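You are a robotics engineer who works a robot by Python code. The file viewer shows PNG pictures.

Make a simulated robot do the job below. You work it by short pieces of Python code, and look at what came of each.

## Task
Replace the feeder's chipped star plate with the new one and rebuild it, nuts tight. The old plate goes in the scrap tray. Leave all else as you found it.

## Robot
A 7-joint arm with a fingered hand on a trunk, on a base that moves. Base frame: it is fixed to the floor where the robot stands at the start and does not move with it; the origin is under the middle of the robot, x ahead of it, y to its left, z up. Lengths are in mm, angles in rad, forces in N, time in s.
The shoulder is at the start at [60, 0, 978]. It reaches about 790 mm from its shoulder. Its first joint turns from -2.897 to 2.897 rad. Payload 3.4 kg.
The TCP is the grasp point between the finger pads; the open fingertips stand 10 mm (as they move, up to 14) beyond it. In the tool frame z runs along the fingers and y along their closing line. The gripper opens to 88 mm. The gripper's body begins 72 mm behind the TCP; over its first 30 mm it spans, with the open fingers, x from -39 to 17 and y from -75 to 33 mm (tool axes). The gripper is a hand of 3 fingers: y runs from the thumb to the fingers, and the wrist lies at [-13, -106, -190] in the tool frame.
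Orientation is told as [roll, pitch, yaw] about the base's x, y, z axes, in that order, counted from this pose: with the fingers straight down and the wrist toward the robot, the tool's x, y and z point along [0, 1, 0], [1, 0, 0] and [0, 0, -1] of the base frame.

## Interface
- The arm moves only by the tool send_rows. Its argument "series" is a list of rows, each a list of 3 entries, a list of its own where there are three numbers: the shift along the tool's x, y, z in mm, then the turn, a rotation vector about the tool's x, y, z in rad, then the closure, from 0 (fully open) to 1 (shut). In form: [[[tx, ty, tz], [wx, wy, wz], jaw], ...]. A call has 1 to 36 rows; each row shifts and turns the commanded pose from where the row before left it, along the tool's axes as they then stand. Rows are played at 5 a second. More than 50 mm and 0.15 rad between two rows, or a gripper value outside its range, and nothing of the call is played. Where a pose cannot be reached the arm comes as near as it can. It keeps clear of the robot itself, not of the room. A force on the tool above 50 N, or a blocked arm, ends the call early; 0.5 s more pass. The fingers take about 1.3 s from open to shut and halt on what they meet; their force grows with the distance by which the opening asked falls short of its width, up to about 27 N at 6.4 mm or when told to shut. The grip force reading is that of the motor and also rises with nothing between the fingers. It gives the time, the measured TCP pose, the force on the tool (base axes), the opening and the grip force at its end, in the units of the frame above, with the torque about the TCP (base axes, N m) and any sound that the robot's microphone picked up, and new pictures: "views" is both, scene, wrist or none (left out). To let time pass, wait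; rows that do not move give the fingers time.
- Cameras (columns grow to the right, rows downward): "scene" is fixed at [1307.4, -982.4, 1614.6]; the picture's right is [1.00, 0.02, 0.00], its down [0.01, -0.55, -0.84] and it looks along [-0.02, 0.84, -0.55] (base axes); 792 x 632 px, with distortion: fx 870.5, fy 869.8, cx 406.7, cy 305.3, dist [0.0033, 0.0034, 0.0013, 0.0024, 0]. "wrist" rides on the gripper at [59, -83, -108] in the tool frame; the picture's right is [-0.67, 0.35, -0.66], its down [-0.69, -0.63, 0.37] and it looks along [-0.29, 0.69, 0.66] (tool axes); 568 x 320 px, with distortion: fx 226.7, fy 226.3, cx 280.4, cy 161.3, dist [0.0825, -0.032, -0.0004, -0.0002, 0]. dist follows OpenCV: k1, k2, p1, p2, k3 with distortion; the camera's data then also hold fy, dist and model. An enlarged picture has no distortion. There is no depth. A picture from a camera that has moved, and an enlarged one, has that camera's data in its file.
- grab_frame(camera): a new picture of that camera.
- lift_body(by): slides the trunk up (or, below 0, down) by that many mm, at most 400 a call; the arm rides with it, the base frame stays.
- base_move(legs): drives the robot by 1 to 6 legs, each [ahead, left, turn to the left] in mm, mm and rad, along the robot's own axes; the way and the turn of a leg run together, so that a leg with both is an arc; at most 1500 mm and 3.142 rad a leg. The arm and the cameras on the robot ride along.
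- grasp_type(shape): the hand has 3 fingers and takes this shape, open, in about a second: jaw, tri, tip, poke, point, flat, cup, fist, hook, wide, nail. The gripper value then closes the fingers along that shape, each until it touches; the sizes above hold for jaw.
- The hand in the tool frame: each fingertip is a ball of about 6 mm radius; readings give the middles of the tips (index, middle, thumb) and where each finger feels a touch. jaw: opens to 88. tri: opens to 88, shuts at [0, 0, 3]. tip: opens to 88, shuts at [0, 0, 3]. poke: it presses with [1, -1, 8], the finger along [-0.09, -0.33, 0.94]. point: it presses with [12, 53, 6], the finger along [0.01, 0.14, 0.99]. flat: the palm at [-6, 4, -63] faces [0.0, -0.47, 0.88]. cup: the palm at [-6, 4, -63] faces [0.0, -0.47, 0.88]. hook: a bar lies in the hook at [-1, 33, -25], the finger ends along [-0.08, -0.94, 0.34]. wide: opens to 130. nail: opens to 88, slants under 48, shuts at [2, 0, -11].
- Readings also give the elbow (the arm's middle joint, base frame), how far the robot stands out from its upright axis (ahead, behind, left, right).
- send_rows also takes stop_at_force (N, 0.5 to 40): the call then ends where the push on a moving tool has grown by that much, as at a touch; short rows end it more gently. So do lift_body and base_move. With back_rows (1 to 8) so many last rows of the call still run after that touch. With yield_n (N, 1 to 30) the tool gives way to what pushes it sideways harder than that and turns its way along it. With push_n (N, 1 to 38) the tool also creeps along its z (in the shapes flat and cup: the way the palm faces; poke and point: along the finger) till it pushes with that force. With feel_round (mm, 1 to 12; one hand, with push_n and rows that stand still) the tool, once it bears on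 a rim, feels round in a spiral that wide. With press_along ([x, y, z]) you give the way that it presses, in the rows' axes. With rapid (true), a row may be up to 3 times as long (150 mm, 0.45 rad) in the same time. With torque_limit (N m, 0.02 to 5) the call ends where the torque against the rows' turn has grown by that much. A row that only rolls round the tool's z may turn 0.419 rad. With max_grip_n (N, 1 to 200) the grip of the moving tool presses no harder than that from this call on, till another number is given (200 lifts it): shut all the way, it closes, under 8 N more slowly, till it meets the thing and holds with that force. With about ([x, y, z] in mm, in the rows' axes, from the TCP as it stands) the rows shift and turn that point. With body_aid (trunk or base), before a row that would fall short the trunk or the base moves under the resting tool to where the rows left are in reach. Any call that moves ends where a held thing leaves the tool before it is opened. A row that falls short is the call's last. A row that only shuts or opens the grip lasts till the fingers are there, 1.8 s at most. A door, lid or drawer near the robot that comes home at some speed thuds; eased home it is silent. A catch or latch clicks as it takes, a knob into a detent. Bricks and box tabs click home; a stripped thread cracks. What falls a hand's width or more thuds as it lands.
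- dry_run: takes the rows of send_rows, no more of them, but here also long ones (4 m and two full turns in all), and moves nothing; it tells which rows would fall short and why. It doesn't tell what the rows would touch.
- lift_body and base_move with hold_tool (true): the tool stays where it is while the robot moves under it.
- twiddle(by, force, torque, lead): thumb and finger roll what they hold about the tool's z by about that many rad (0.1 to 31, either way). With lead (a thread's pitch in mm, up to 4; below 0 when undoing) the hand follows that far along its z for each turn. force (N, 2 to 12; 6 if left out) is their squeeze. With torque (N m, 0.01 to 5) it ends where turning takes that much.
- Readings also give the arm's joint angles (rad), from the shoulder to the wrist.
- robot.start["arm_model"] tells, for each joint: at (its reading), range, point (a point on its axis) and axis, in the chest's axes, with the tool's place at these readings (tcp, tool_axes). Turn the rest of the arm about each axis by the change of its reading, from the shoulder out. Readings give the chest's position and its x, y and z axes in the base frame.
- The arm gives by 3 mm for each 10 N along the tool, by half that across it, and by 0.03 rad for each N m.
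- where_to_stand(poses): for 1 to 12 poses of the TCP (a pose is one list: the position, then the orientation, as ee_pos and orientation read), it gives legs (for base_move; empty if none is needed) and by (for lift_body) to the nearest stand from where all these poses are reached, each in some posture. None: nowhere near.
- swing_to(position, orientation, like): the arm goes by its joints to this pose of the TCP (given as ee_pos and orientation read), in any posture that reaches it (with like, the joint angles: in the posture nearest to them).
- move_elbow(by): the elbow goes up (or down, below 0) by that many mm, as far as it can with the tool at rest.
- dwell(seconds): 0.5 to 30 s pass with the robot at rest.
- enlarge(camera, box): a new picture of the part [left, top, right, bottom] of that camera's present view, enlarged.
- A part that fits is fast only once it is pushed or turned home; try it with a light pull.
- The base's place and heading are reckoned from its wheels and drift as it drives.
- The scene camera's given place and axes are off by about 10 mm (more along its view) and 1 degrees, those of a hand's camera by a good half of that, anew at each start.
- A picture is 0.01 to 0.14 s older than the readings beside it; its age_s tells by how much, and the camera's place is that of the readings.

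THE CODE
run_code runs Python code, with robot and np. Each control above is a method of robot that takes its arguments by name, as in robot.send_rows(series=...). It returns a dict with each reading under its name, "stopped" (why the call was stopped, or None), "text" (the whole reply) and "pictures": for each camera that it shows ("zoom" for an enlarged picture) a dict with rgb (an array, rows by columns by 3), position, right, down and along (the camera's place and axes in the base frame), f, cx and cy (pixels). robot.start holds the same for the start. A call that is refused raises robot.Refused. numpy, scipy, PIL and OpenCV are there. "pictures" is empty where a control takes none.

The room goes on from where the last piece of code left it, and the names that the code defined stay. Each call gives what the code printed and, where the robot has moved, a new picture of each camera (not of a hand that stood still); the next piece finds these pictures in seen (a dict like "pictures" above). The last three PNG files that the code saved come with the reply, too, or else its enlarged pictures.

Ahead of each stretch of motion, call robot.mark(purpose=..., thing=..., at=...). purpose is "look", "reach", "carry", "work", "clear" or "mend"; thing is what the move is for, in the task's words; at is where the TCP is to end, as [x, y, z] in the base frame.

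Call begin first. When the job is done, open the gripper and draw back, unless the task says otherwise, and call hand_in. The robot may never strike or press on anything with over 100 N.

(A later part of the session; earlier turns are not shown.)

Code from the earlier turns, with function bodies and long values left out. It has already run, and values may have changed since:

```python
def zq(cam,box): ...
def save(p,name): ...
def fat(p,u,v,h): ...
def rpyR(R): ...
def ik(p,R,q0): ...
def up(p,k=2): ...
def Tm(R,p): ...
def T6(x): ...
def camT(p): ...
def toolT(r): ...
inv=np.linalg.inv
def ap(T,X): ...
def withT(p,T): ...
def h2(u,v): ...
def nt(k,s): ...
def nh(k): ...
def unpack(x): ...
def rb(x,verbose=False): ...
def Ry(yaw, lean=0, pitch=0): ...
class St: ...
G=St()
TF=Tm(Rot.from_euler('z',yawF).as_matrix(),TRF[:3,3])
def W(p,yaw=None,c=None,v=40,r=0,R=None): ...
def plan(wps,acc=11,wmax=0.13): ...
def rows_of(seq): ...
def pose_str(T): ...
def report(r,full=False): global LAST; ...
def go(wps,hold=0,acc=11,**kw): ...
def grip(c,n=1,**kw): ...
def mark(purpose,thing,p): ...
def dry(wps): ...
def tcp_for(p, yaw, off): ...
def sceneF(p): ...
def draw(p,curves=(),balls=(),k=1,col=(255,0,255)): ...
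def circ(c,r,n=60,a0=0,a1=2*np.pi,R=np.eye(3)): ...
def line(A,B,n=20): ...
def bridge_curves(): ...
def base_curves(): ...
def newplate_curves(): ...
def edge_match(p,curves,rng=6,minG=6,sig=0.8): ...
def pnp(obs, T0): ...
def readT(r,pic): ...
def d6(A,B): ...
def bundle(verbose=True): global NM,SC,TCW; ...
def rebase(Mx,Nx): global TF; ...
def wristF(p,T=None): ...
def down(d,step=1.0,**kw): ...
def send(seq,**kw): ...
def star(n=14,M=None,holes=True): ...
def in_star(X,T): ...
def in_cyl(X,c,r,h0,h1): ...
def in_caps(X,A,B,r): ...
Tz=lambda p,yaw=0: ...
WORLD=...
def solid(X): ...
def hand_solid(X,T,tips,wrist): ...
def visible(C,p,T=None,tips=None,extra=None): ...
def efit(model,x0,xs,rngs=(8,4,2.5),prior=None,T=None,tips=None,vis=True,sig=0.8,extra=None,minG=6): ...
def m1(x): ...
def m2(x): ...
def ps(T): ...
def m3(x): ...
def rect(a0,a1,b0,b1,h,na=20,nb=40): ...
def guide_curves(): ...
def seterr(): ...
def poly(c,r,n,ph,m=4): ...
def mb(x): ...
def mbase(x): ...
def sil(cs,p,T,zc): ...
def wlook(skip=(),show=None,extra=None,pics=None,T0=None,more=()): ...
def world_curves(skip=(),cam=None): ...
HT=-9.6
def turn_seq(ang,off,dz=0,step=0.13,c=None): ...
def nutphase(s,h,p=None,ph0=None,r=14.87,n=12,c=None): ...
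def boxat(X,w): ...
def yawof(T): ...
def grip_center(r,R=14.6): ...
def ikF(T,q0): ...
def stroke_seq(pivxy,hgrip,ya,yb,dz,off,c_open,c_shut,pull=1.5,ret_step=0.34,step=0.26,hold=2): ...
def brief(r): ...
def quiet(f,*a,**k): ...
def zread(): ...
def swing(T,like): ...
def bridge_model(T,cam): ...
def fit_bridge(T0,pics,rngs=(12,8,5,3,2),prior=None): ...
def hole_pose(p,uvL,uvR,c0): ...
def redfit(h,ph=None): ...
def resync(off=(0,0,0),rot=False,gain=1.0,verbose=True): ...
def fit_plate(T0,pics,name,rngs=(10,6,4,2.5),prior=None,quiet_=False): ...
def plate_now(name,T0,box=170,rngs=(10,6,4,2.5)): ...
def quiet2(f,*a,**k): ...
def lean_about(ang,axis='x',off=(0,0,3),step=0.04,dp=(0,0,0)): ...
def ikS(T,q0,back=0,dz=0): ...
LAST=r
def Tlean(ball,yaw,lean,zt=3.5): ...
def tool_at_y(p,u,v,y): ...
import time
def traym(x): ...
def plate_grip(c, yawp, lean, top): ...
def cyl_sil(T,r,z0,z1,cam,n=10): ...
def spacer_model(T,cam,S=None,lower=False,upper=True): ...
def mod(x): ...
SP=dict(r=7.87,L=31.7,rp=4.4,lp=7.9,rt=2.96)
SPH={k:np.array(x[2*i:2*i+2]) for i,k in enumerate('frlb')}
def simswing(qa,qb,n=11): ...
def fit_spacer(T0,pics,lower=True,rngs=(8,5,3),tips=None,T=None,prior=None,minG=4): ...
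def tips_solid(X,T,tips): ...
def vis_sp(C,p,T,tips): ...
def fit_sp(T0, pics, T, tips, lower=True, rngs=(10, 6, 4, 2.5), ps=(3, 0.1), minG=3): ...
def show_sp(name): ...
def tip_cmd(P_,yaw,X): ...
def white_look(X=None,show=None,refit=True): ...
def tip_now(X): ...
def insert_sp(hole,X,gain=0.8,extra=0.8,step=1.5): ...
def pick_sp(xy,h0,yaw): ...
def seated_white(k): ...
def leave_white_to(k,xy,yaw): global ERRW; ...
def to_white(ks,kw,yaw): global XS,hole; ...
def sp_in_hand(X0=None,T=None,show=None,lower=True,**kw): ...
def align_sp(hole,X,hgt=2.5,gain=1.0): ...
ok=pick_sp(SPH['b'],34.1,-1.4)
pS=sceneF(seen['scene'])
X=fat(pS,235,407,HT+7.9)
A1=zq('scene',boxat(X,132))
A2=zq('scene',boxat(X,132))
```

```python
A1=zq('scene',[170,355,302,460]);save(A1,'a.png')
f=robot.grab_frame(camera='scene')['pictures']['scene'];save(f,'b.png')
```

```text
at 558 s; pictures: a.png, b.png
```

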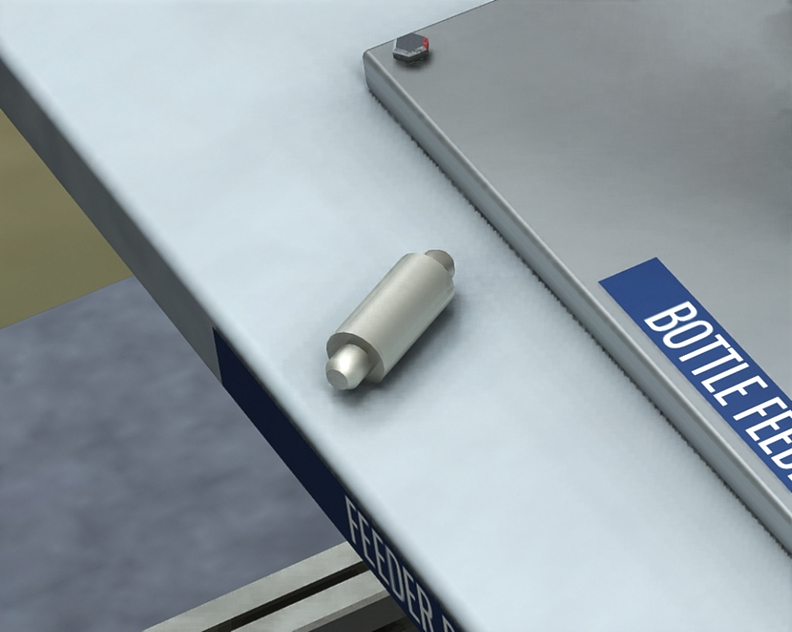

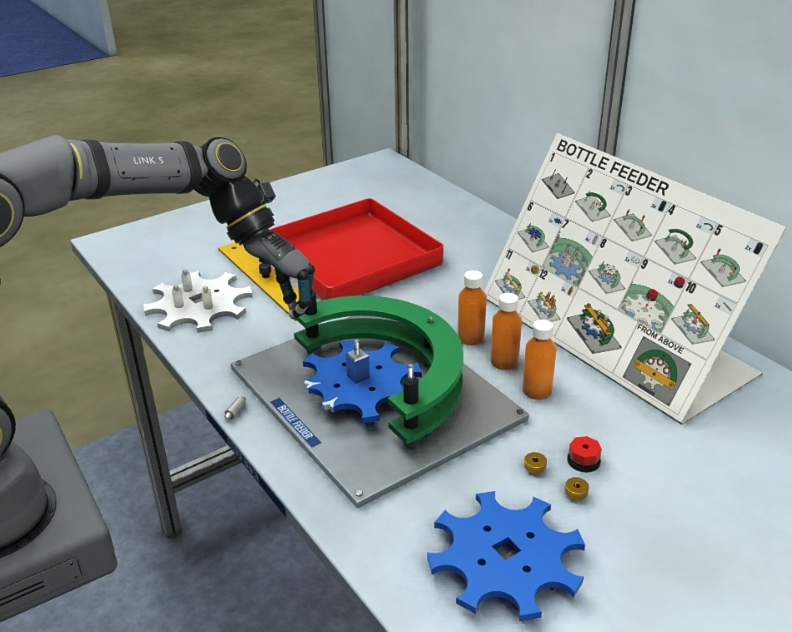

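```python
def lying(x): # centre a,b, heading, h
    u=np.array([np.cos(x[2]),np.sin(x[2]),0]);R=np.stack([np.cross([0,0,1],u),[0,0,1],u],1)
    return Tm(R,np.array([x[0],x[1],x[3]])-u*SP['L']/2)
def sp_full(T,cam):
    S=SP;c=ap(inv(T),cam);near_top=c[2]>S['L']/2
    cs,th=cyl_sil(T,S['r'],2,S['L']-2,cam,14)
    zn,zf,sg=(S['L'],0,1) if near_top else (0,S['L'],-1)
    cs+=[ap(T,circ([0,0,zf],S['r'],14,th-1.3,th+1.3)),ap(T,circ([0,0,zn],S['r'],22,th-2.0,th+2.0)),ap(T,circ([0,0,zn+sg*S['lp']],S['rt'],12))]
    cs+=cyl_sil(T,S['rp'],zn+sg*1,zn+sg*(S['lp']-2.5),cam,4)[0]
    return cs
def fit_lying(A,x0,rngs=(14,8,4,2.5)):
    p=sceneF(A)
    mod=lambda x:[(p,sp_full(lying(x),p['position']))]
    x,sd,q=efit(mod,x0,[1,1,.02,1],rngs=rngs,vis=False,prior=lambda x:[(x[3]-HT-7.87)/.01],minG=3)
    print(x.round(2),sd.round(2),q);return x,mod(x)
P1=fat(A1,341,378,HT+7.87);P2=fat(A1,441,261,HT+7.87);print(P1,P2)
c=(P1+P2)/2;x0=[c[0],c[1],np.arctan2(*(P2-P1)[1::-1]),HT+7.87]
xl,m=fit_lying(A1,x0)
A2=zq('scene',[170,355,302,460]);xl2,m=fit_lying(A2,xl)
save(draw(m[0][0],m[0][1],k=2)[400:900,550:1050],'a.png')
print(fat(A1,213,328,HT),fat(A1,470,631,HT))
```

```text
[-176.982   68.638   -1.73 ] [-138.425   93.861   -1.73 ]
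[-157.92   81.56    0.56   -1.73] [0.02 0.03 0.   0.01] (80, 79, 0.08)
[-157.92   81.56    0.57   -1.73] [0.02 0.03 0.   0.01] (80, 79, 0.07)
[-190.446  112.585   -9.6  ] [-188.42   -18.196   -9.6  ]
at 560 s; pictures: a.png
```

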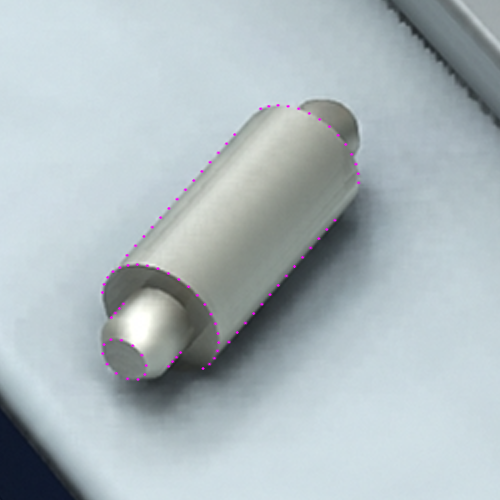

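```python
LYING=xl2.copy()
print('sheet',fat(seen['scene'],688,420,HT),fat(seen['scene'],490,285,HT+10))
def pg(c,yawp,lean,top,s=57,l=2.5,dz=-4):
    u=np.array([np.cos(yawp),np.sin(yawp)]);v=np.array([u[1],-u[0]])
    return Tlean([*(np.array(c)[:2]-s*u+l*v),top+dz],yawp-np.pi/2,lean)
def WT(T,**kw): return W(T[:3,3],R=T[:3,:3],**kw)
def simpath(seq,q0,every=2):
    q=np.array(q0,float);mx=0
    for i,(T,c) in enumerate(seq):
        q2,e,el,wr=ikS(T,q);d=np.abs(q2-q).max();mx=max(mx,d);q=q2
        if i%every==0 or i==len(seq)-1: print(i,T[:3,3].round(),q.round(2),'dq %.2f'%d,'e %.1f'%e,el.round())
    return q
def dry(seq):
    if len(seq)>36: seq=seq[::-int(np.ceil(len(seq)/36))][::-1]
    print(robot.dry_run(series=rows_of(seq))['text'])
keep=(G.cmd.copy(),G.c)
G.cmd=inv(TF)@toolT(LAST)   # after the stop the commanded pose is the measured one
print(pose_str(G.cmd),pose_str(keep[0]))
Ta=pg([0,0],np.pi/4,.72,34.1+70)
seq=plan([WT(Ta,c=0,v=30)],acc=9)
q=simpath(seq,LAST['joint angles'],1);dry(seq)
cm=G.cmd.copy()
G.cmd=pg([0,0],np.pi/4,.94,40)
q,e,_,_=ikS(G.cmd,q)
seq=plan([WT(pg([0,0],np.pi/4,.94,185),v=25,r=25),WT(pg([228,371],np.pi/4,.94,185),v=25,r=60),WT(pg([228,371],np.pi/4,.94,20),v=25),WT(pg([228,371],np.pi/4,.75,2),v=10)],acc=5)
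q=simpath(seq,q,2)
G.cmd=cm
```

```text
sheet [ 347.468 -308.15    -9.6  ] [346.246 118.383   0.4  ]
[-62.5  53.2 145. ] rpy [ 0.002 -0.005 -1.223] [-64.2  51.1 144.7] rpy [ 0.     0.    -1.234]
0 [-62.  52. 144.] [-0.13  0.18  0.09  1.7  -0.7   1.21  1.64] dq 0.03 e 0.0 [-415.   91.  396.]
1 [-61.  47. 142.] [-0.12  0.16  0.08  1.74 -0.7   1.14  1.63] dq 0.07 e 0.0 [-422.   89.  399.]
2 [-59.  38. 139.] [-0.09  0.11  0.06  1.81 -0.68  1.02  1.61] dq 0.12 e 0.0 [-433.   86.  402.]
3 [-56.  27. 133.] [-0.05  0.06  0.03  1.9  -0.66  0.86  1.57] dq 0.17 e 0.0 [-447.   82.  405.]
4 [-53.  12. 127.] [-0.    0.01 -0.01  1.99 -0.61  0.65  1.49] dq 0.21 e 0.0 [-459.   79.  407.]
5 [-50.  -3. 121.] [ 0.04 -0.02 -0.07  2.07 -0.48  0.43  1.33] dq 0.21 e 0.0 [-466.   76.  408.]
6 [-46. -17. 114.] [ 0.08 -0.01 -0.14  2.13 -0.1   0.24  0.9 ] dq 0.43 e 0.0 [-465.   72.  408.]
7 [-44. -29. 109.] [ 0.19  0.02 -0.13  2.15  0.76  0.19  0.02] dq 0.89 e 0.0 [-459.   68.  407.]
8 [-42. -37. 106.] [ 0.25  0.05 -0.13  2.16  1.31  0.25 -0.56] dq 0.58 e 0.0 [-452.   63.  405.]
9 [-41. -42. 103.] [ 0.28  0.07 -0.13  2.16  1.49  0.31 -0.76] dq 0.20 e 0.0 [-447.   60.  404.]
10 [-40. -44. 103.] [ 0.29  0.08 -0.14  2.16  1.54  0.33 -0.81] dq 0.05 e 0.0 [-445.   58.  404.]
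every row is in reach
fingertips at the last pose, as now bent (base frame): [[1196.0, -67.0, 937.0], [1194.0, -78.0, 927.0], [1191.0, -72.0, 933.0]]
0 [-41. -44.  41.] [ 0.3   0.33 -0.21  2.24  2.2   0.69 -1.41] dq 0.01 e 0.0 [-390.   35.  383.]
2 [-41. -44.  60.] [ 0.31  0.26 -0.21  2.24  2.13  0.65 -1.33] dq 0.05 e 0.0 [-404.   40.  390.]
4 [-41. -44. 100.] [ 0.31  0.15 -0.21  2.22  1.96  0.58 -1.14] dq 0.11 e 0.0 [-431.   50.  400.]
6 [-41. -44. 150.] [ 0.3   0.03 -0.2   2.17  1.68  0.52 -0.83] dq 0.16 e 0.0 [-460.   61.  406.]
8 [-27. -22. 183.] [ 0.26 -0.03 -0.16  2.12  1.5   0.44 -0.59] dq 0.08 e 0.0 [-472.   68.  408.]
10 [ -1.  20. 183.] [ 0.19  0.   -0.08  2.08  1.56  0.31 -0.57] dq 0.06 e 0.0 [-463.   70.  407.]
12 [ 25.  63. 183.] [ 0.11  0.05 -0.01  2.02  1.6   0.18 -0.54] dq 0.06 e 0.0 [-448.   73.  405.]
14 [ 51. 105. 183.] [ 0.03  0.13  0.04  1.93  1.53  0.06 -0.41] dq 0.10 e 0.0 [-428.   77.  400.]
16 [ 77. 147. 183.] [-0.54  0.25 -0.48  1.81  1.14  0.06  0.12] dq 0.30 e 0.0 [-405.  112.  391.]
18 [103. 190. 183.] [-0.84  0.44 -0.79  1.65  1.03  0.14  0.42] dq 0.13 e 0.0 [-385.  160.  372.]
20 [129. 232. 183.] [-0.95  0.66 -0.95  1.47  0.99  0.24  0.66] dq 0.12 e 0.0 [-367.  202.  341.]
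22 [155. 275. 183.] [-0.97  0.87 -1.06  1.23  0.96  0.36  0.91] dq 0.13 e 0.0 [-345.  230.  302.]
24 [179. 314. 168.] [-0.91  1.07 -1.13  0.96  0.93  0.46  1.14] dq 0.13 e 0.0 [-319.  240.  259.]
26 [187. 327. 122.] [-0.89  1.17 -1.11  0.93  0.95  0.4   1.19] dq 0.05 e 0.0 [-310.  245.  234.]
28 [187. 327.  73.] [-0.89  1.22 -1.04  0.98  0.98  0.28  1.15] dq 0.05 e 0.0 [-308.  250.  219.]
30 [187. 327.  23.] [-0.88  1.3  -0.97  0.98  1.01  0.19  1.13] dq 0.05 e 0.0 [-302.  251.  199.]
32 [188. 327.   7.] [-0.86  1.39 -1.1   0.85  0.94  0.36  1.26] dq 0.09 e 0.0 [-296.  248.  179.]
34 [188. 327.   1.] [-0.83  1.43 -1.15  0.75  0.9   0.46  1.32] dq 0.04 e 0.0 [-290.  242.  170.]
35 [188. 327.   1.] [-0.82  1.43 -1.16  0.74  0.9   0.48  1.33] dq 0.01 e 0.0 [-289.  241.  169.]
at 562 s; pictures: scene, wrist
```

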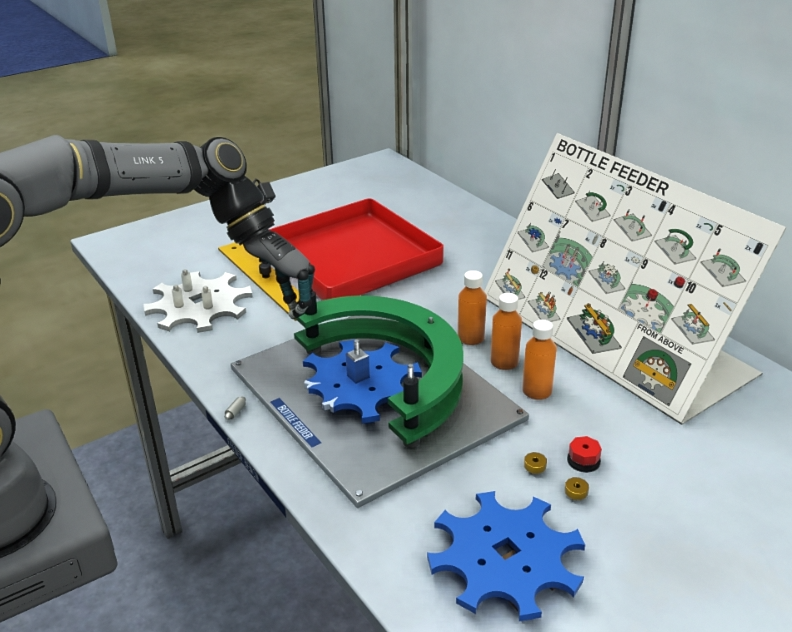

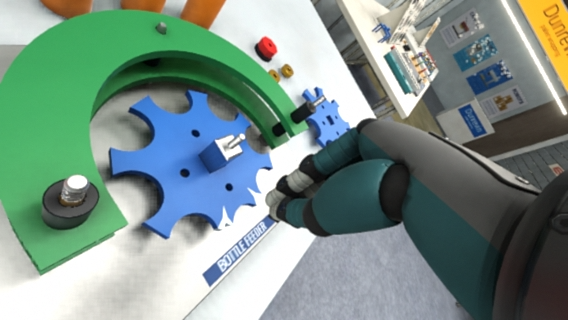

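```python
Tg=pg([0,0],np.pi/4,.72,34.1)
mark('reach','chipped star plate',Tg[:3,3])
r=robot.grasp_type(shape='tip');G.c=0
Ta=pg([0,0],np.pi/4,.72,34.1+72)
seq=plan([WT(Ta,c=0,v=7)],acc=4,wmax=0.05);print(len(seq))
r=send(seq,stop_at_force=None) if False else send(seq)
G.err=np.zeros(3)
T=wlook(skip=('bridge',),show='a.png');seterr()
save(zq('scene',boxat([-30,-60,70],200)),'b.png')
```

```text
21
t 568.8 | cmd [-40.2 -43.7 104.7] rpy [ 0.72   0.    -0.785] | read [-41.4 -43.1 106.3] rpy [ 0.723 -0.002 -0.784] | F [0.1 0.3 0. ] M [ 0.02 -0.    0.02] | w 78.3 gf 0.1 | stop None
    fingertips: [[-0.1, 49.9, 1.8], [-7.3, -3.1, -39.9], [0.5, -49.4, 1.6]] ; joint angles: [0.22, 0.077, -0.211, 2.157, 1.524, 0.335, -0.792] ; joints allow a turn about the tool's z of: [0.0, -2.967] ; trunk travel left (down, up): [-451.0, 139.0]
TRUE [-40.5 -42.5 105.8] rpy [ 0.722 -0.007 -0.789] true-cmd [-0.286  1.251  1.084 -0.004 -0.007 -0.004] | true-read [ 0.9  0.7 -0.5] [-0.5  0.2 -0.4] sd [0.05 0.06 0.05] (416, 412, 0.17) coarse [0. 0. 0.]
at 571 s; pictures: scene, wrist, a.png, b.png
```

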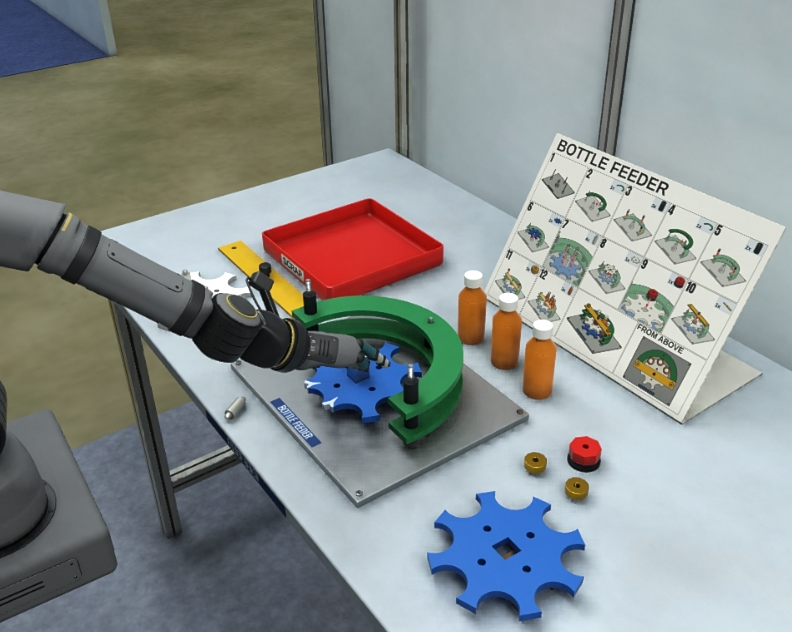

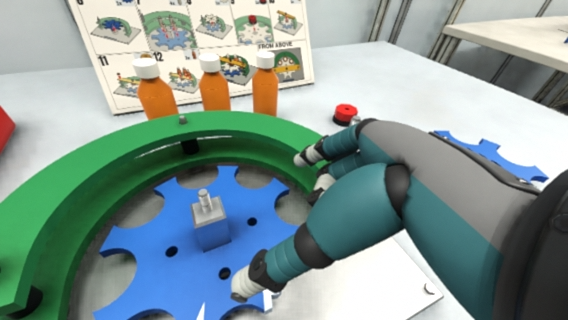

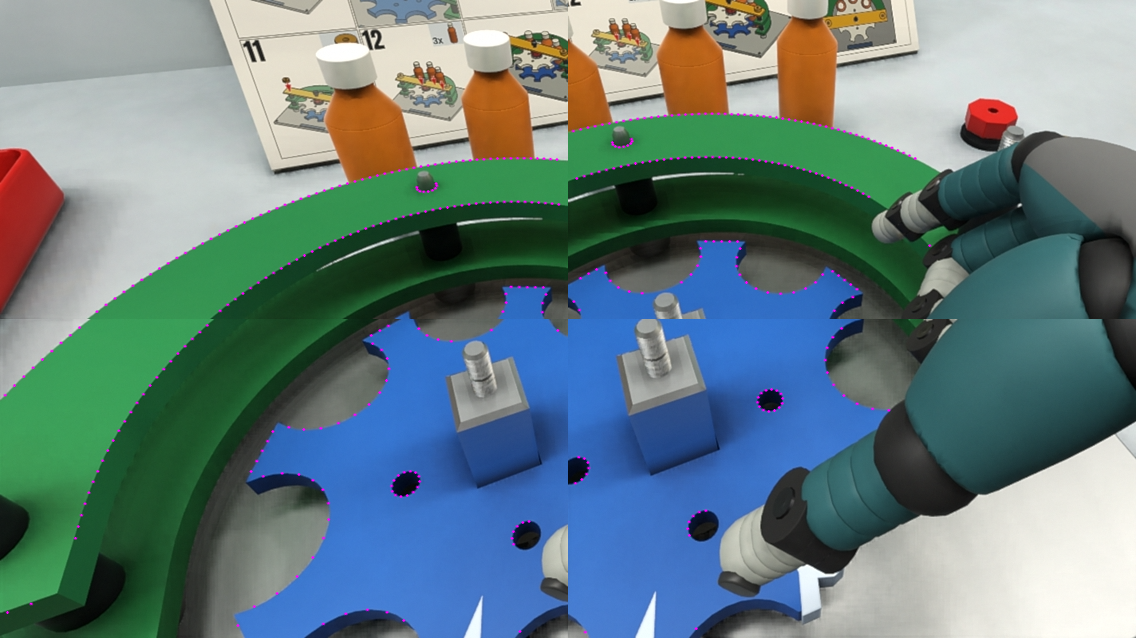

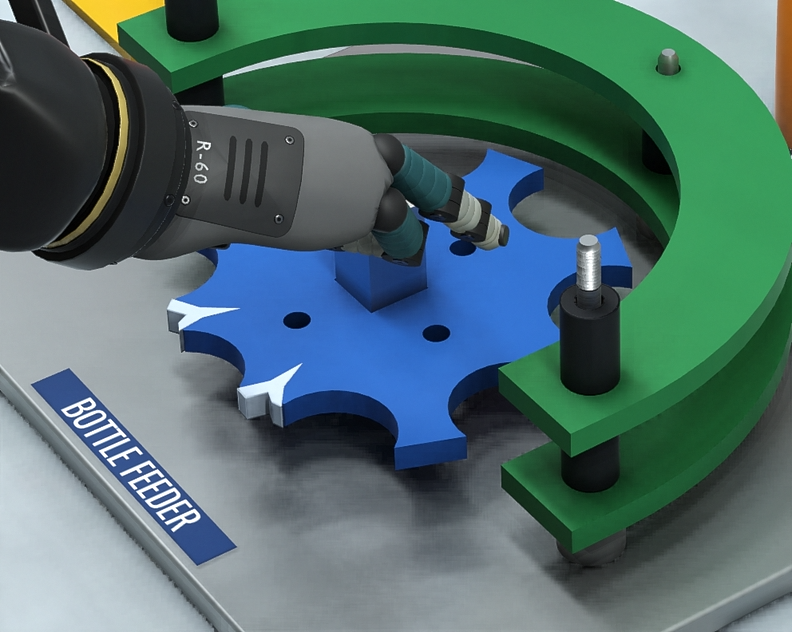

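```python
xl3,m=fit_lying(zq('scene',[170,355,302,460]),LYING)
Tn=Tg.copy();Tn[:3,3]+=-G.err+[0,0,14]
r=go([WT(Tn,v=8)],stop_at_force=3)
T=wlook(skip=('bridge',));seterr()
save(zq('scene',boxat([-30,-60,40],170)),'b.png')
```

```text
[-157.91   81.55    0.56   -1.73] [0.02 0.03 0.   0.01] (83, 80, 0.08)
t 577.0 | cmd [-39.9 -45.   45.6] rpy [ 0.72   0.    -0.785] | read [-39.4 -44.6  47.3] rpy [ 0.723 -0.002 -0.784] | F [-0.4 -0.2  0.4] M [0.   0.02 0.  ] | w 78.3 gf 0.0 | stop None
    fingertips: [[-0.1, 49.9, 1.8], [-7.3, -3.1, -39.9], [0.5, -49.4, 1.6]] ; joint angles: [0.211, 0.229, -0.227, 2.203, 2.033, 0.403, -1.311] ; joints allow a turn about the tool's z of: [0.175, -2.793] ; trunk travel left (down, up): [-451.0, 139.0]
TRUE [-39.8 -43.3  47.5] rpy [ 0.721 -0.007 -0.79 ] true-cmd [ 0.082  1.642  1.811 -0.004 -0.006 -0.004] | true-read [-0.4  1.3  0.1] [0.1 0.5 0.7] sd [0.02 0.03 0.04] (421, 417, 0.2) coarse [ 0.75  0.   -0.75]
at 580 s; pictures: scene, wrist, b.png
```

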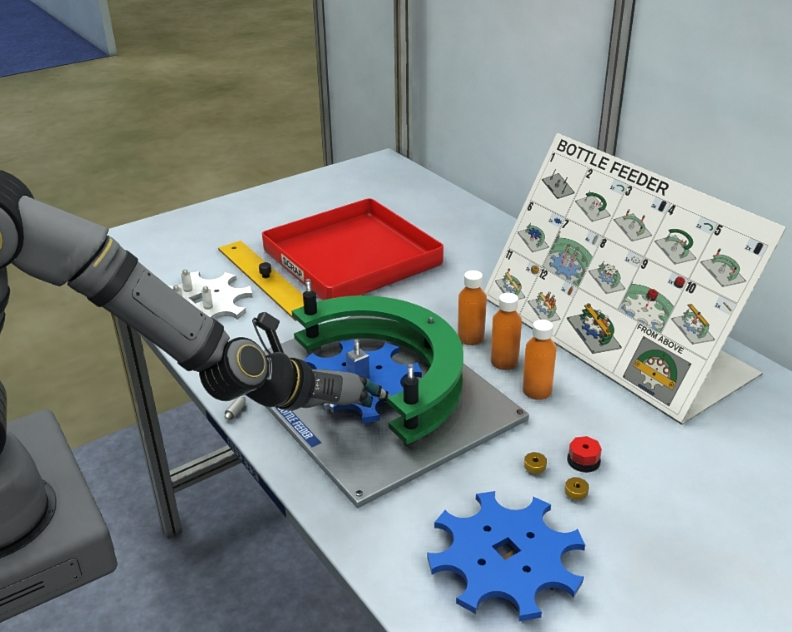

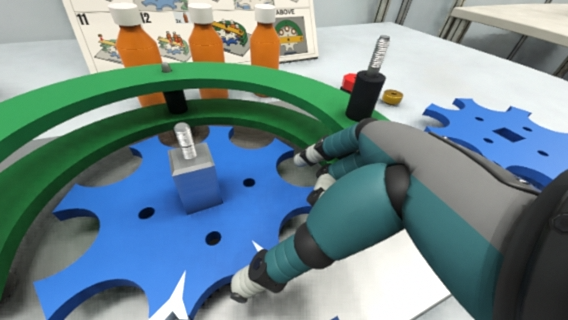

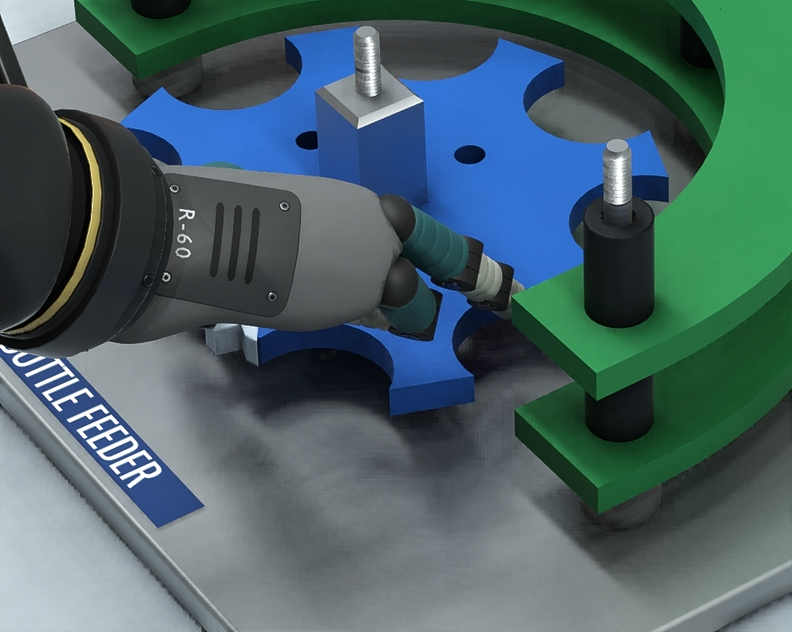

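```python
Tn=Tg.copy();Tn[:3,3]+=-G.err+[0,0,-0.3]
r=go([WT(Tn,v=4)],stop_at_force=3)
if not r['stopped']:
    r=grip(0.35,max_grip_n=200)
    print(brief(r))
    To=plate_now('old',WORLD['plates']['old'])
    save(G.A,'b.png')
```

```text
t 583.1 | cmd [-40.3 -45.3  30.6] rpy [ 0.72   0.    -0.785] | read [-41.3 -43.8  31.3] rpy [ 0.722 -0.004 -0.784] | F [-0.4 -0.6 -1. ] M [-0.    0.01 -0.01] | w 78.3 gf 0.0 | stop None
    fingertips: [[-0.1, 49.9, 1.8], [-7.3, -3.1, -39.9], [0.5, -49.4, 1.6]] ; joint angles: [0.201, 0.274, -0.241, 2.21, 2.126, 0.436, -1.401] ; joints allow a turn about the tool's z of: [0.175, -2.618] ; trunk travel left (down, up): [-451.0, 139.0]
t 584.3 | cmd [-40.3 -45.3  30.6] rpy [ 0.72   0.    -0.785] | read [-40.9 -43.8  32.5] rpy [ 0.722 -0.002 -0.78 ] | F [-1.4  1.7  1.8] M [-0.01  0.01  0.05] | w 73.2 gf 26.8 | stop None
    mean force: [-1.27, 0.45, 0.39] ; fingertips: [[0.3, 37.8, 4.2], [-7.2, -3.3, -44.5], [-0.2, -41.0, 3.5]] ; touch: [[-0.7, 37.2, 2.5], -, [-0.1, -38.2, 1.0]] ; joint angles: [0.201, 0.272, -0.239, 2.21, 2.122, 0.436, -1.4] ; joints allow a turn about the tool's z of: [0.175, -2.618] ; trunk travel left (down, up): [-451.0, 139.0]
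t 584.3 F [-0.7  1.1  0.4] Mz 0.05 w 73.2 gf 26.8
old [-0.1 -0.1 34.2] rpy [ 0.001 -0.     0.037] [0.022 0.015 0.026 0.    0.    0.   ] (301, 297, 0.18)
   hand [-40.5 -43.7  33. ] rpy [ 0.722 -0.007 -0.781] plate in hand [45.4 -1.9 38.4] rel tilt [-0.688  0.276  0.778]
at 584 s; pictures: scene, wrist, b.png
```

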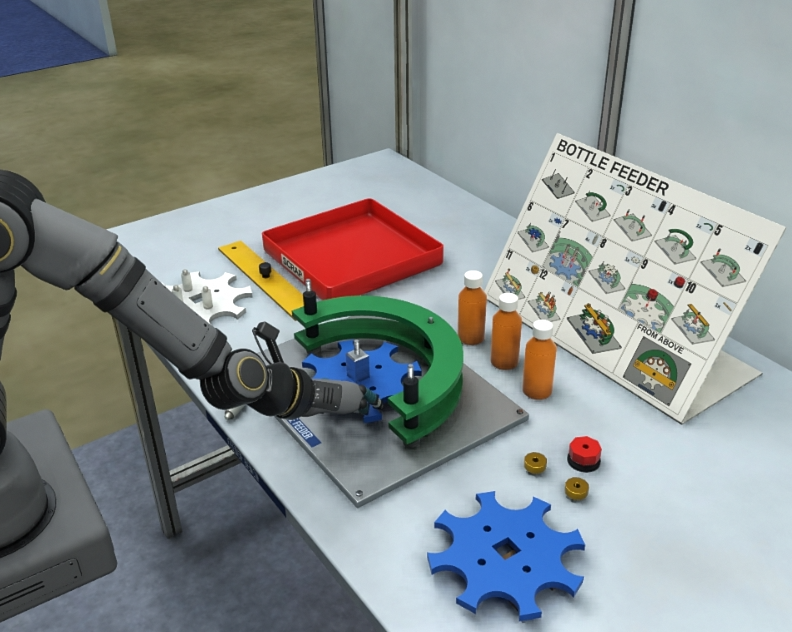

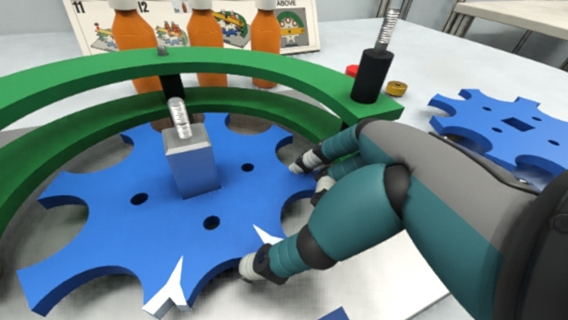

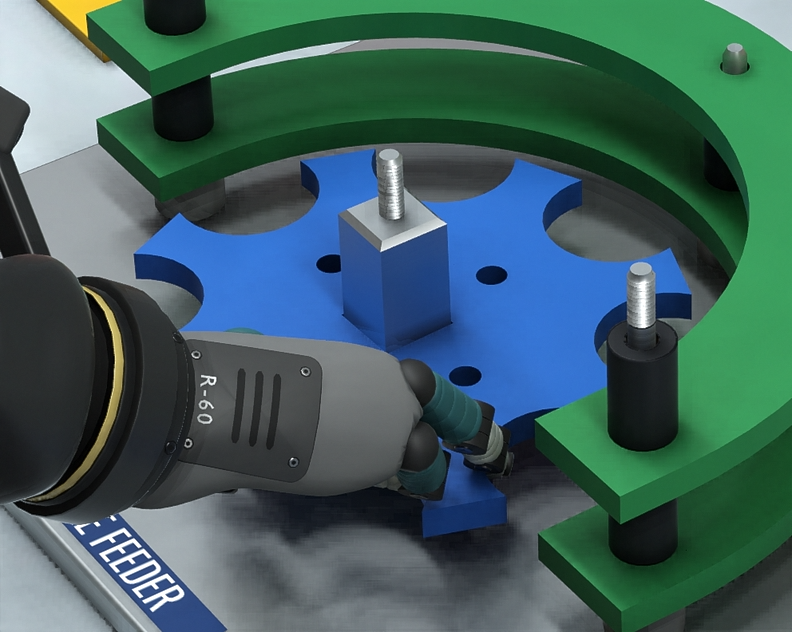

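```python
mark('work','chipped star plate',G.cmd[:3,3]+[0,0,75])
seq=lean_about(0.22,'y_tool',off=(0,0,3.5),dp=(-0.3,-0.3,3.0));n=len(seq)
seq=[(Tz([0,0,0],-0.028*min(1,(i+1)/3))@T,c) for i,(T,c) in enumerate(seq)]
seq+=[seq[-1]]*3
r=send(seq,stop_at_force=7)
print(brief(r))
To=plate_now('old',WORLD['plates']['old']);save(G.A,'b.png')
```

```text
t 586.3 | cmd [-42.2 -44.8  33.1] rpy [ 0.94   0.    -0.813] | read [-42.1 -42.8  33.6] rpy [ 0.941 -0.003 -0.807] | F [-0.9  2.5  0.4] M [0.   0.04 0.08] | w 73.2 gf 26.8 | stop None
    mean force: [-1.44, 2.36, -0.73] ; fingertips: [[0.3, 37.8, 4.2], [-7.1, -2.1, -50.8], [-0.2, -41.0, 3.5]] ; touch: [[-0.4, 37.2, 1.2], -, [0.2, -38.5, 0.7]] ; joint angles: [0.251, 0.34, -0.257, 2.26, 2.264, 0.709, -1.443] ; joints allow a turn about the tool's z of: [0.349, -2.269] ; trunk travel left (down, up): [-451.0, 139.0]
t 586.3 F [ 0.3  2.8 -0.7] Mz 0.08 w 73.2 gf 26.8
old [ 0.  -0.3 34.6] rpy [-0.008  0.012  0.005] [0.026 0.018 0.026 0.    0.    0.   ] (325, 324, 0.19)
   hand [-41.8 -42.8  34.4] rpy [ 0.939 -0.006 -0.808] plate in hand [35.4 -1.7 47.9] rel tilt [-0.888  0.396  0.752]
at 586 s; pictures: scene, wrist, b.png
```

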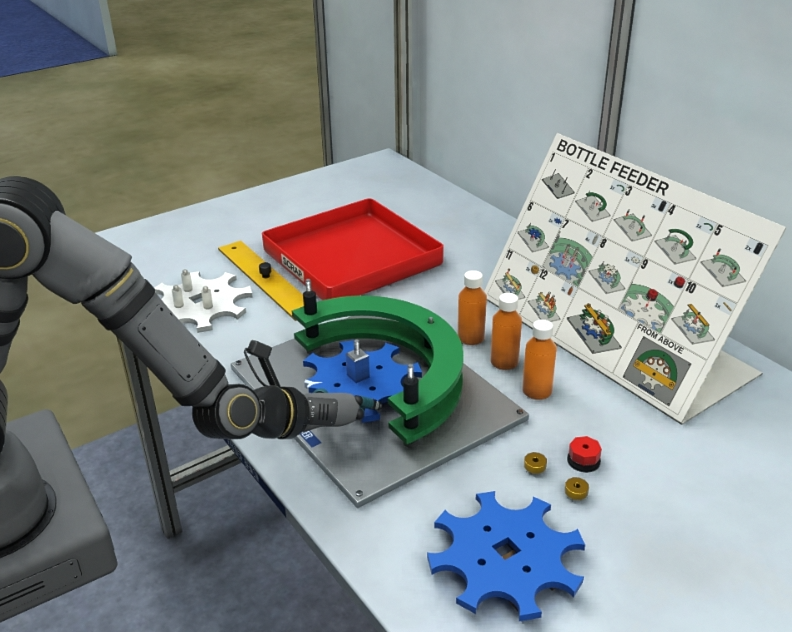

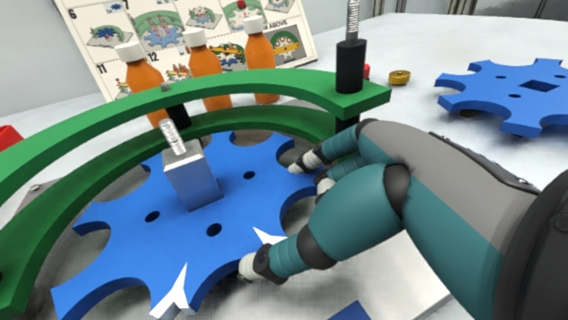

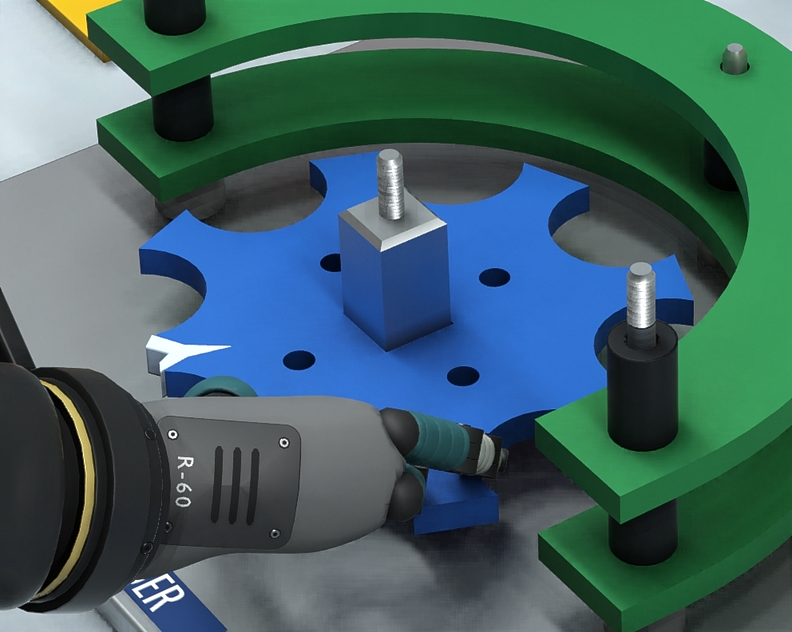

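```python
seq=lean_about(0.04,'y_tool',off=(0,0,3.5),dp=(0.1,0.9,3.5),step=0.0135)
seq+=[seq[-1]]*3
r=send(seq,stop_at_force=6)
print(brief(r))
To=plate_now('old',WORLD['plates']['old']);save(G.A,'b.png')
```

```text
t 587.7 | cmd [-42.1 -44.   36.4] rpy [ 0.98   0.    -0.813] | read [-42.6 -41.2  34.9] rpy [ 0.98  -0.001 -0.808] | F [ 0.3  2.9 -1.9] M [-0.08  0.06  0.07] | w 73.2 gf 26.8 | stop None
    mean force: [-0.98, 2.11, -1.95] ; fingertips: [[-1.4, 38.2, 4.7], [-7.1, -2.1, -50.8], [-1.7, -41.2, 2.9]] ; touch: [[-1.1, 37.7, 0.9], [-13.9, 23.3, -21.8], [-0.3, -38.5, 1.0]] ; joint angles: [0.262, 0.347, -0.257, 2.267, 2.271, 0.754, -1.435] ; joints allow a turn about the tool's z of: [0.349, -2.269] ; trunk travel left (down, up): [-451.0, 139.0]
t 587.7 F [ 0.5  2.3 -2. ] Mz 0.07 w 73.2 gf 26.8
old [-0.2 -0.3 35.3] rpy [-0.017  0.033  0.   ] [0.026 0.02  0.026 0.    0.    0.   ] (329, 329, 0.19)
   hand [-42.1 -42.3  37.1] rpy [ 0.979 -0.005 -0.809] plate in hand [31.6 -1.5 50.3] rel tilt [-0.926  0.435  0.754]
at 588 s; pictures: scene, wrist, b.png
```

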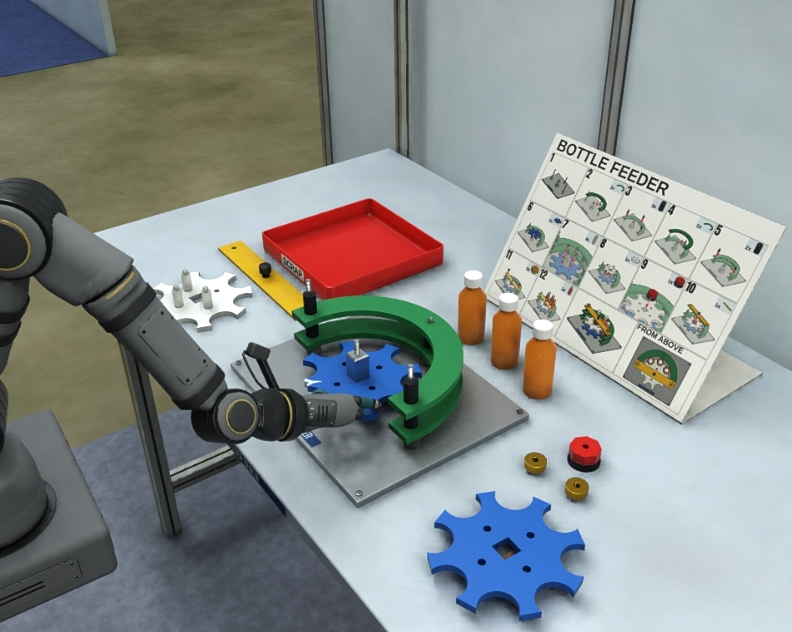

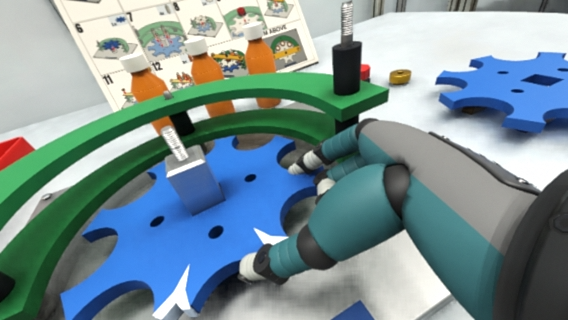

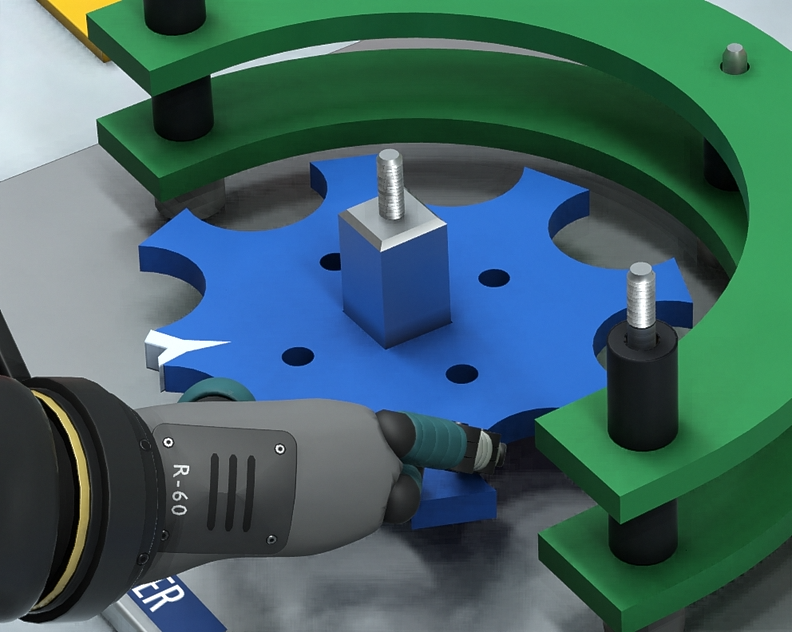

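```python
seq=lean_about(0.04,'y_tool',off=(0,0,3.5),dp=(0.2,1.4,3.0),step=0.0135)
seq+=[seq[-1]]*3
r=send(seq,stop_at_force=6)
print(brief(r))
To=plate_now('old',WORLD['plates']['old']);save(G.A,'b.png')
```

```text
t 589.1 | cmd [-42.  -42.7  39.3] rpy [ 1.02   0.    -0.813] | read [-41.8 -41.8  40.4] rpy [ 1.019 -0.003 -0.809] | F [-0.2  0.4 -1.4] M [-0.07  0.1  -0.01] | w 73.2 gf 26.8 | stop None
    mean force: [0.35, -0.15, -1.44] ; fingertips: [[-1.4, 38.2, 4.7], [-7.1, -2.1, -50.8], [-1.7, -41.2, 2.9]] ; touch: [[-1.0, 36.8, 1.3], [-14.8, 23.0, -22.0], [-0.6, -37.5, 1.0]] ; joint angles: [0.271, 0.353, -0.253, 2.274, 2.281, 0.791, -1.426] ; joints allow a turn about the tool's z of: [0.349, -2.269] ; trunk travel left (down, up): [-451.0, 139.0]
t 589.1 F [ 0.2 -0.3 -1.4] Mz -0.01 w 73.2 gf 26.8
old [ 0.2  0.2 36.1] rpy [-0.085 -0.001 -0.01 ] [0.063 0.044 0.068 0.001 0.001 0.001] (94, 70, 0.54)
   hand [-42.3 -41.4  40.9] rpy [ 1.017 -0.005 -0.811] plate in hand [27.3 -0.9 53. ] rel tilt [-1.033  0.454  0.713]
at 589 s; pictures: scene, wrist, b.png
```

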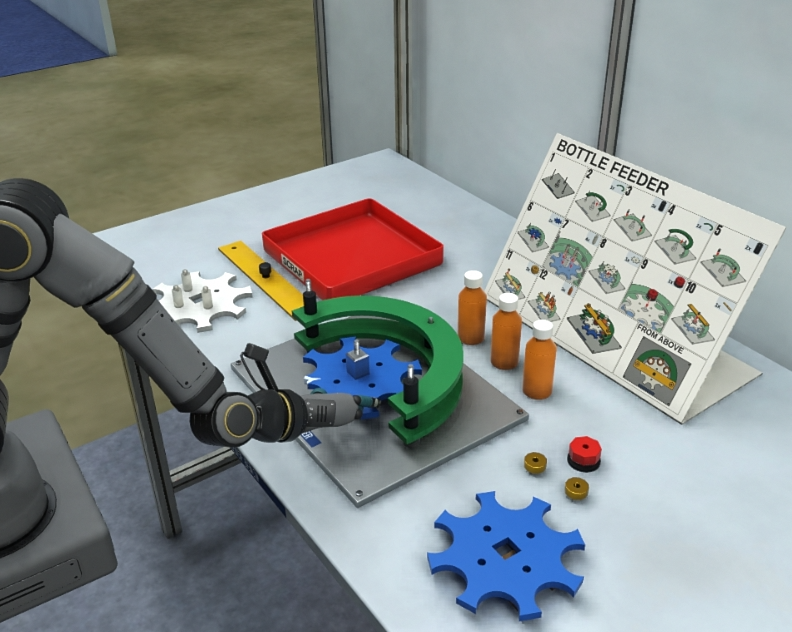

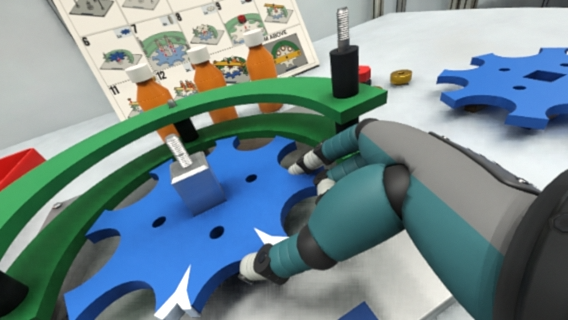

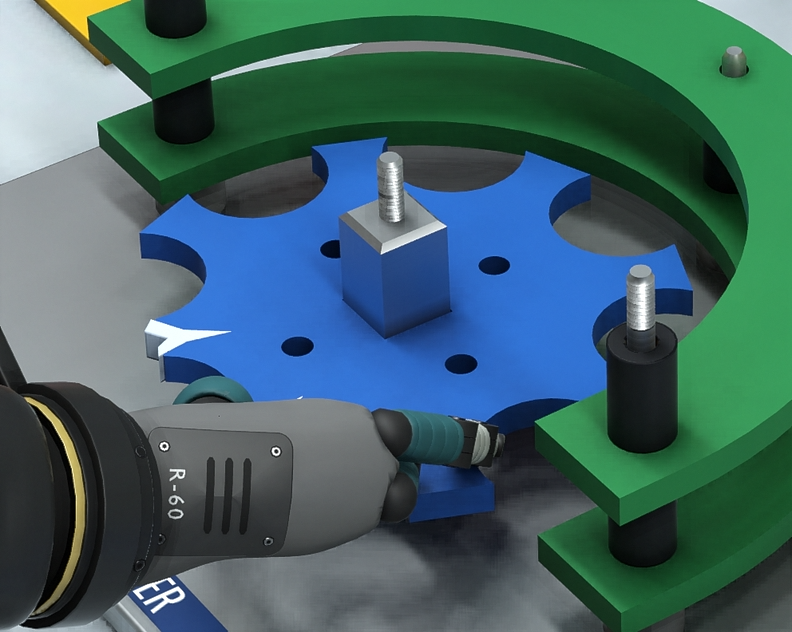

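```python
def plate_held(name,X,**kw):
    T=quiet2(wlook,skip=('bridge',name));T0=G.true@X
    A=zq('scene',boxat(T0[:3,3],170));G.A=A
    Tp=fit_plate(T0,[sceneF(A)]+[wristF(p,G.true) for p in G.wp],name,rngs=(12,8,5,3,2.5));WORLD['plates'][name]=Tp
    X=inv(G.true)@Tp;print('   hand',pose_str(G.true),'true-cmd',(G.true[:3,3]-G.cmd[:3,3]).round(1),'in hand',X[:3,3].round(1))
    return X
XP=plate_held('old',inv(G.true)@Tz([0,0,41]))
```

```text
old [ 0.1  0.1 40.1] rpy [-0.002  0.012 -0.006] [0.026 0.02  0.026 0.    0.    0.   ] (342, 341, 0.2)
   hand [-42.3 -41.4  40.9] rpy [ 1.017 -0.005 -0.811] true-cmd [-0.3  1.3  1.5] in hand [30.6 -0.9 50.9]
at 589 s; pictures: 714_zoom.png, 715_zoom.png, 716_zoom.png
```

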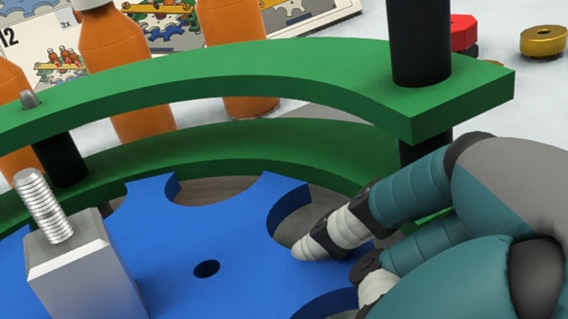

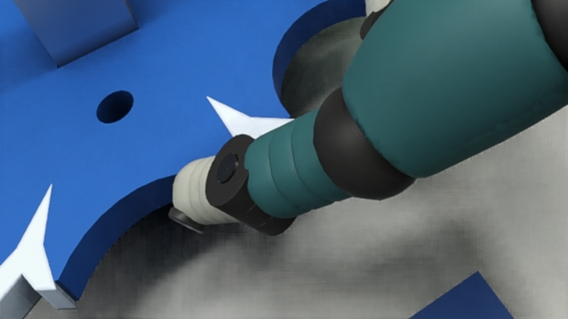

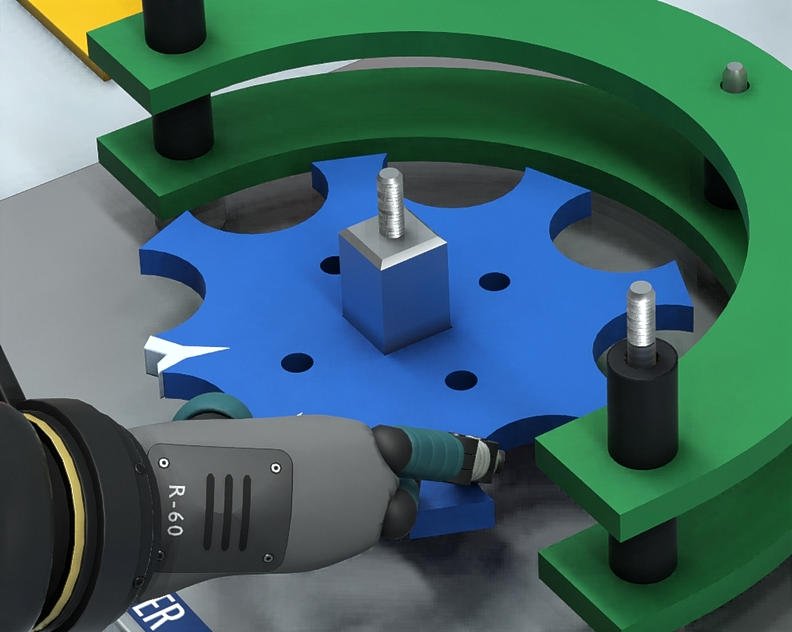

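```python
seq=plan([W(G.cmd[:3,3]+[0,0,47],R=G.cmd[:3,:3],v=3.5)],acc=3)
r=send(seq,stop_at_force=3)
print(brief(r))
XP=plate_held('old',XP);save(G.A,'b.png')
```

```text
t 592.5 | cmd [-42.  -42.7  86.3] rpy [ 1.02   0.    -0.813] | read [-42.3 -41.3  87. ] rpy [ 1.019 -0.001 -0.809] | F [ 0.3 -0.2 -1. ] M [-0.07  0.06  0.01] | w 73.1 gf 27.3 | stop None
    fingertips: [[-0.9, 37.9, 3.5], [-7.1, -2.1, -50.8], [-1.7, -41.2, 2.9]] ; touch: [[-0.4, 37.4, 0.9], [-14.3, 23.1, -22.6], [-1.0, -36.6, 2.0]] ; joint angles: [0.269, 0.197, -0.255, 2.267, 2.129, 0.677, -1.262] ; joints allow a turn about the tool's z of: [0.349, -2.443] ; trunk travel left (down, up): [-451.0, 139.0]
t 592.5 F [ 0.3 -0.2 -1. ] Mz 0.01 w 73.1 gf 27.3
old [ 0.1 -0.1 85.9] rpy [-0.02   0.004  0.001] [0.025 0.017 0.023 0.    0.    0.   ] (470, 466, 0.24)
   hand [-42.  -41.8  87.5] rpy [ 1.017 -0.005 -0.81 ] true-cmd [-0.   0.9  1.1] in hand [29.8 -1.1 51.2]
at 593 s; pictures: scene, wrist, b.png
```

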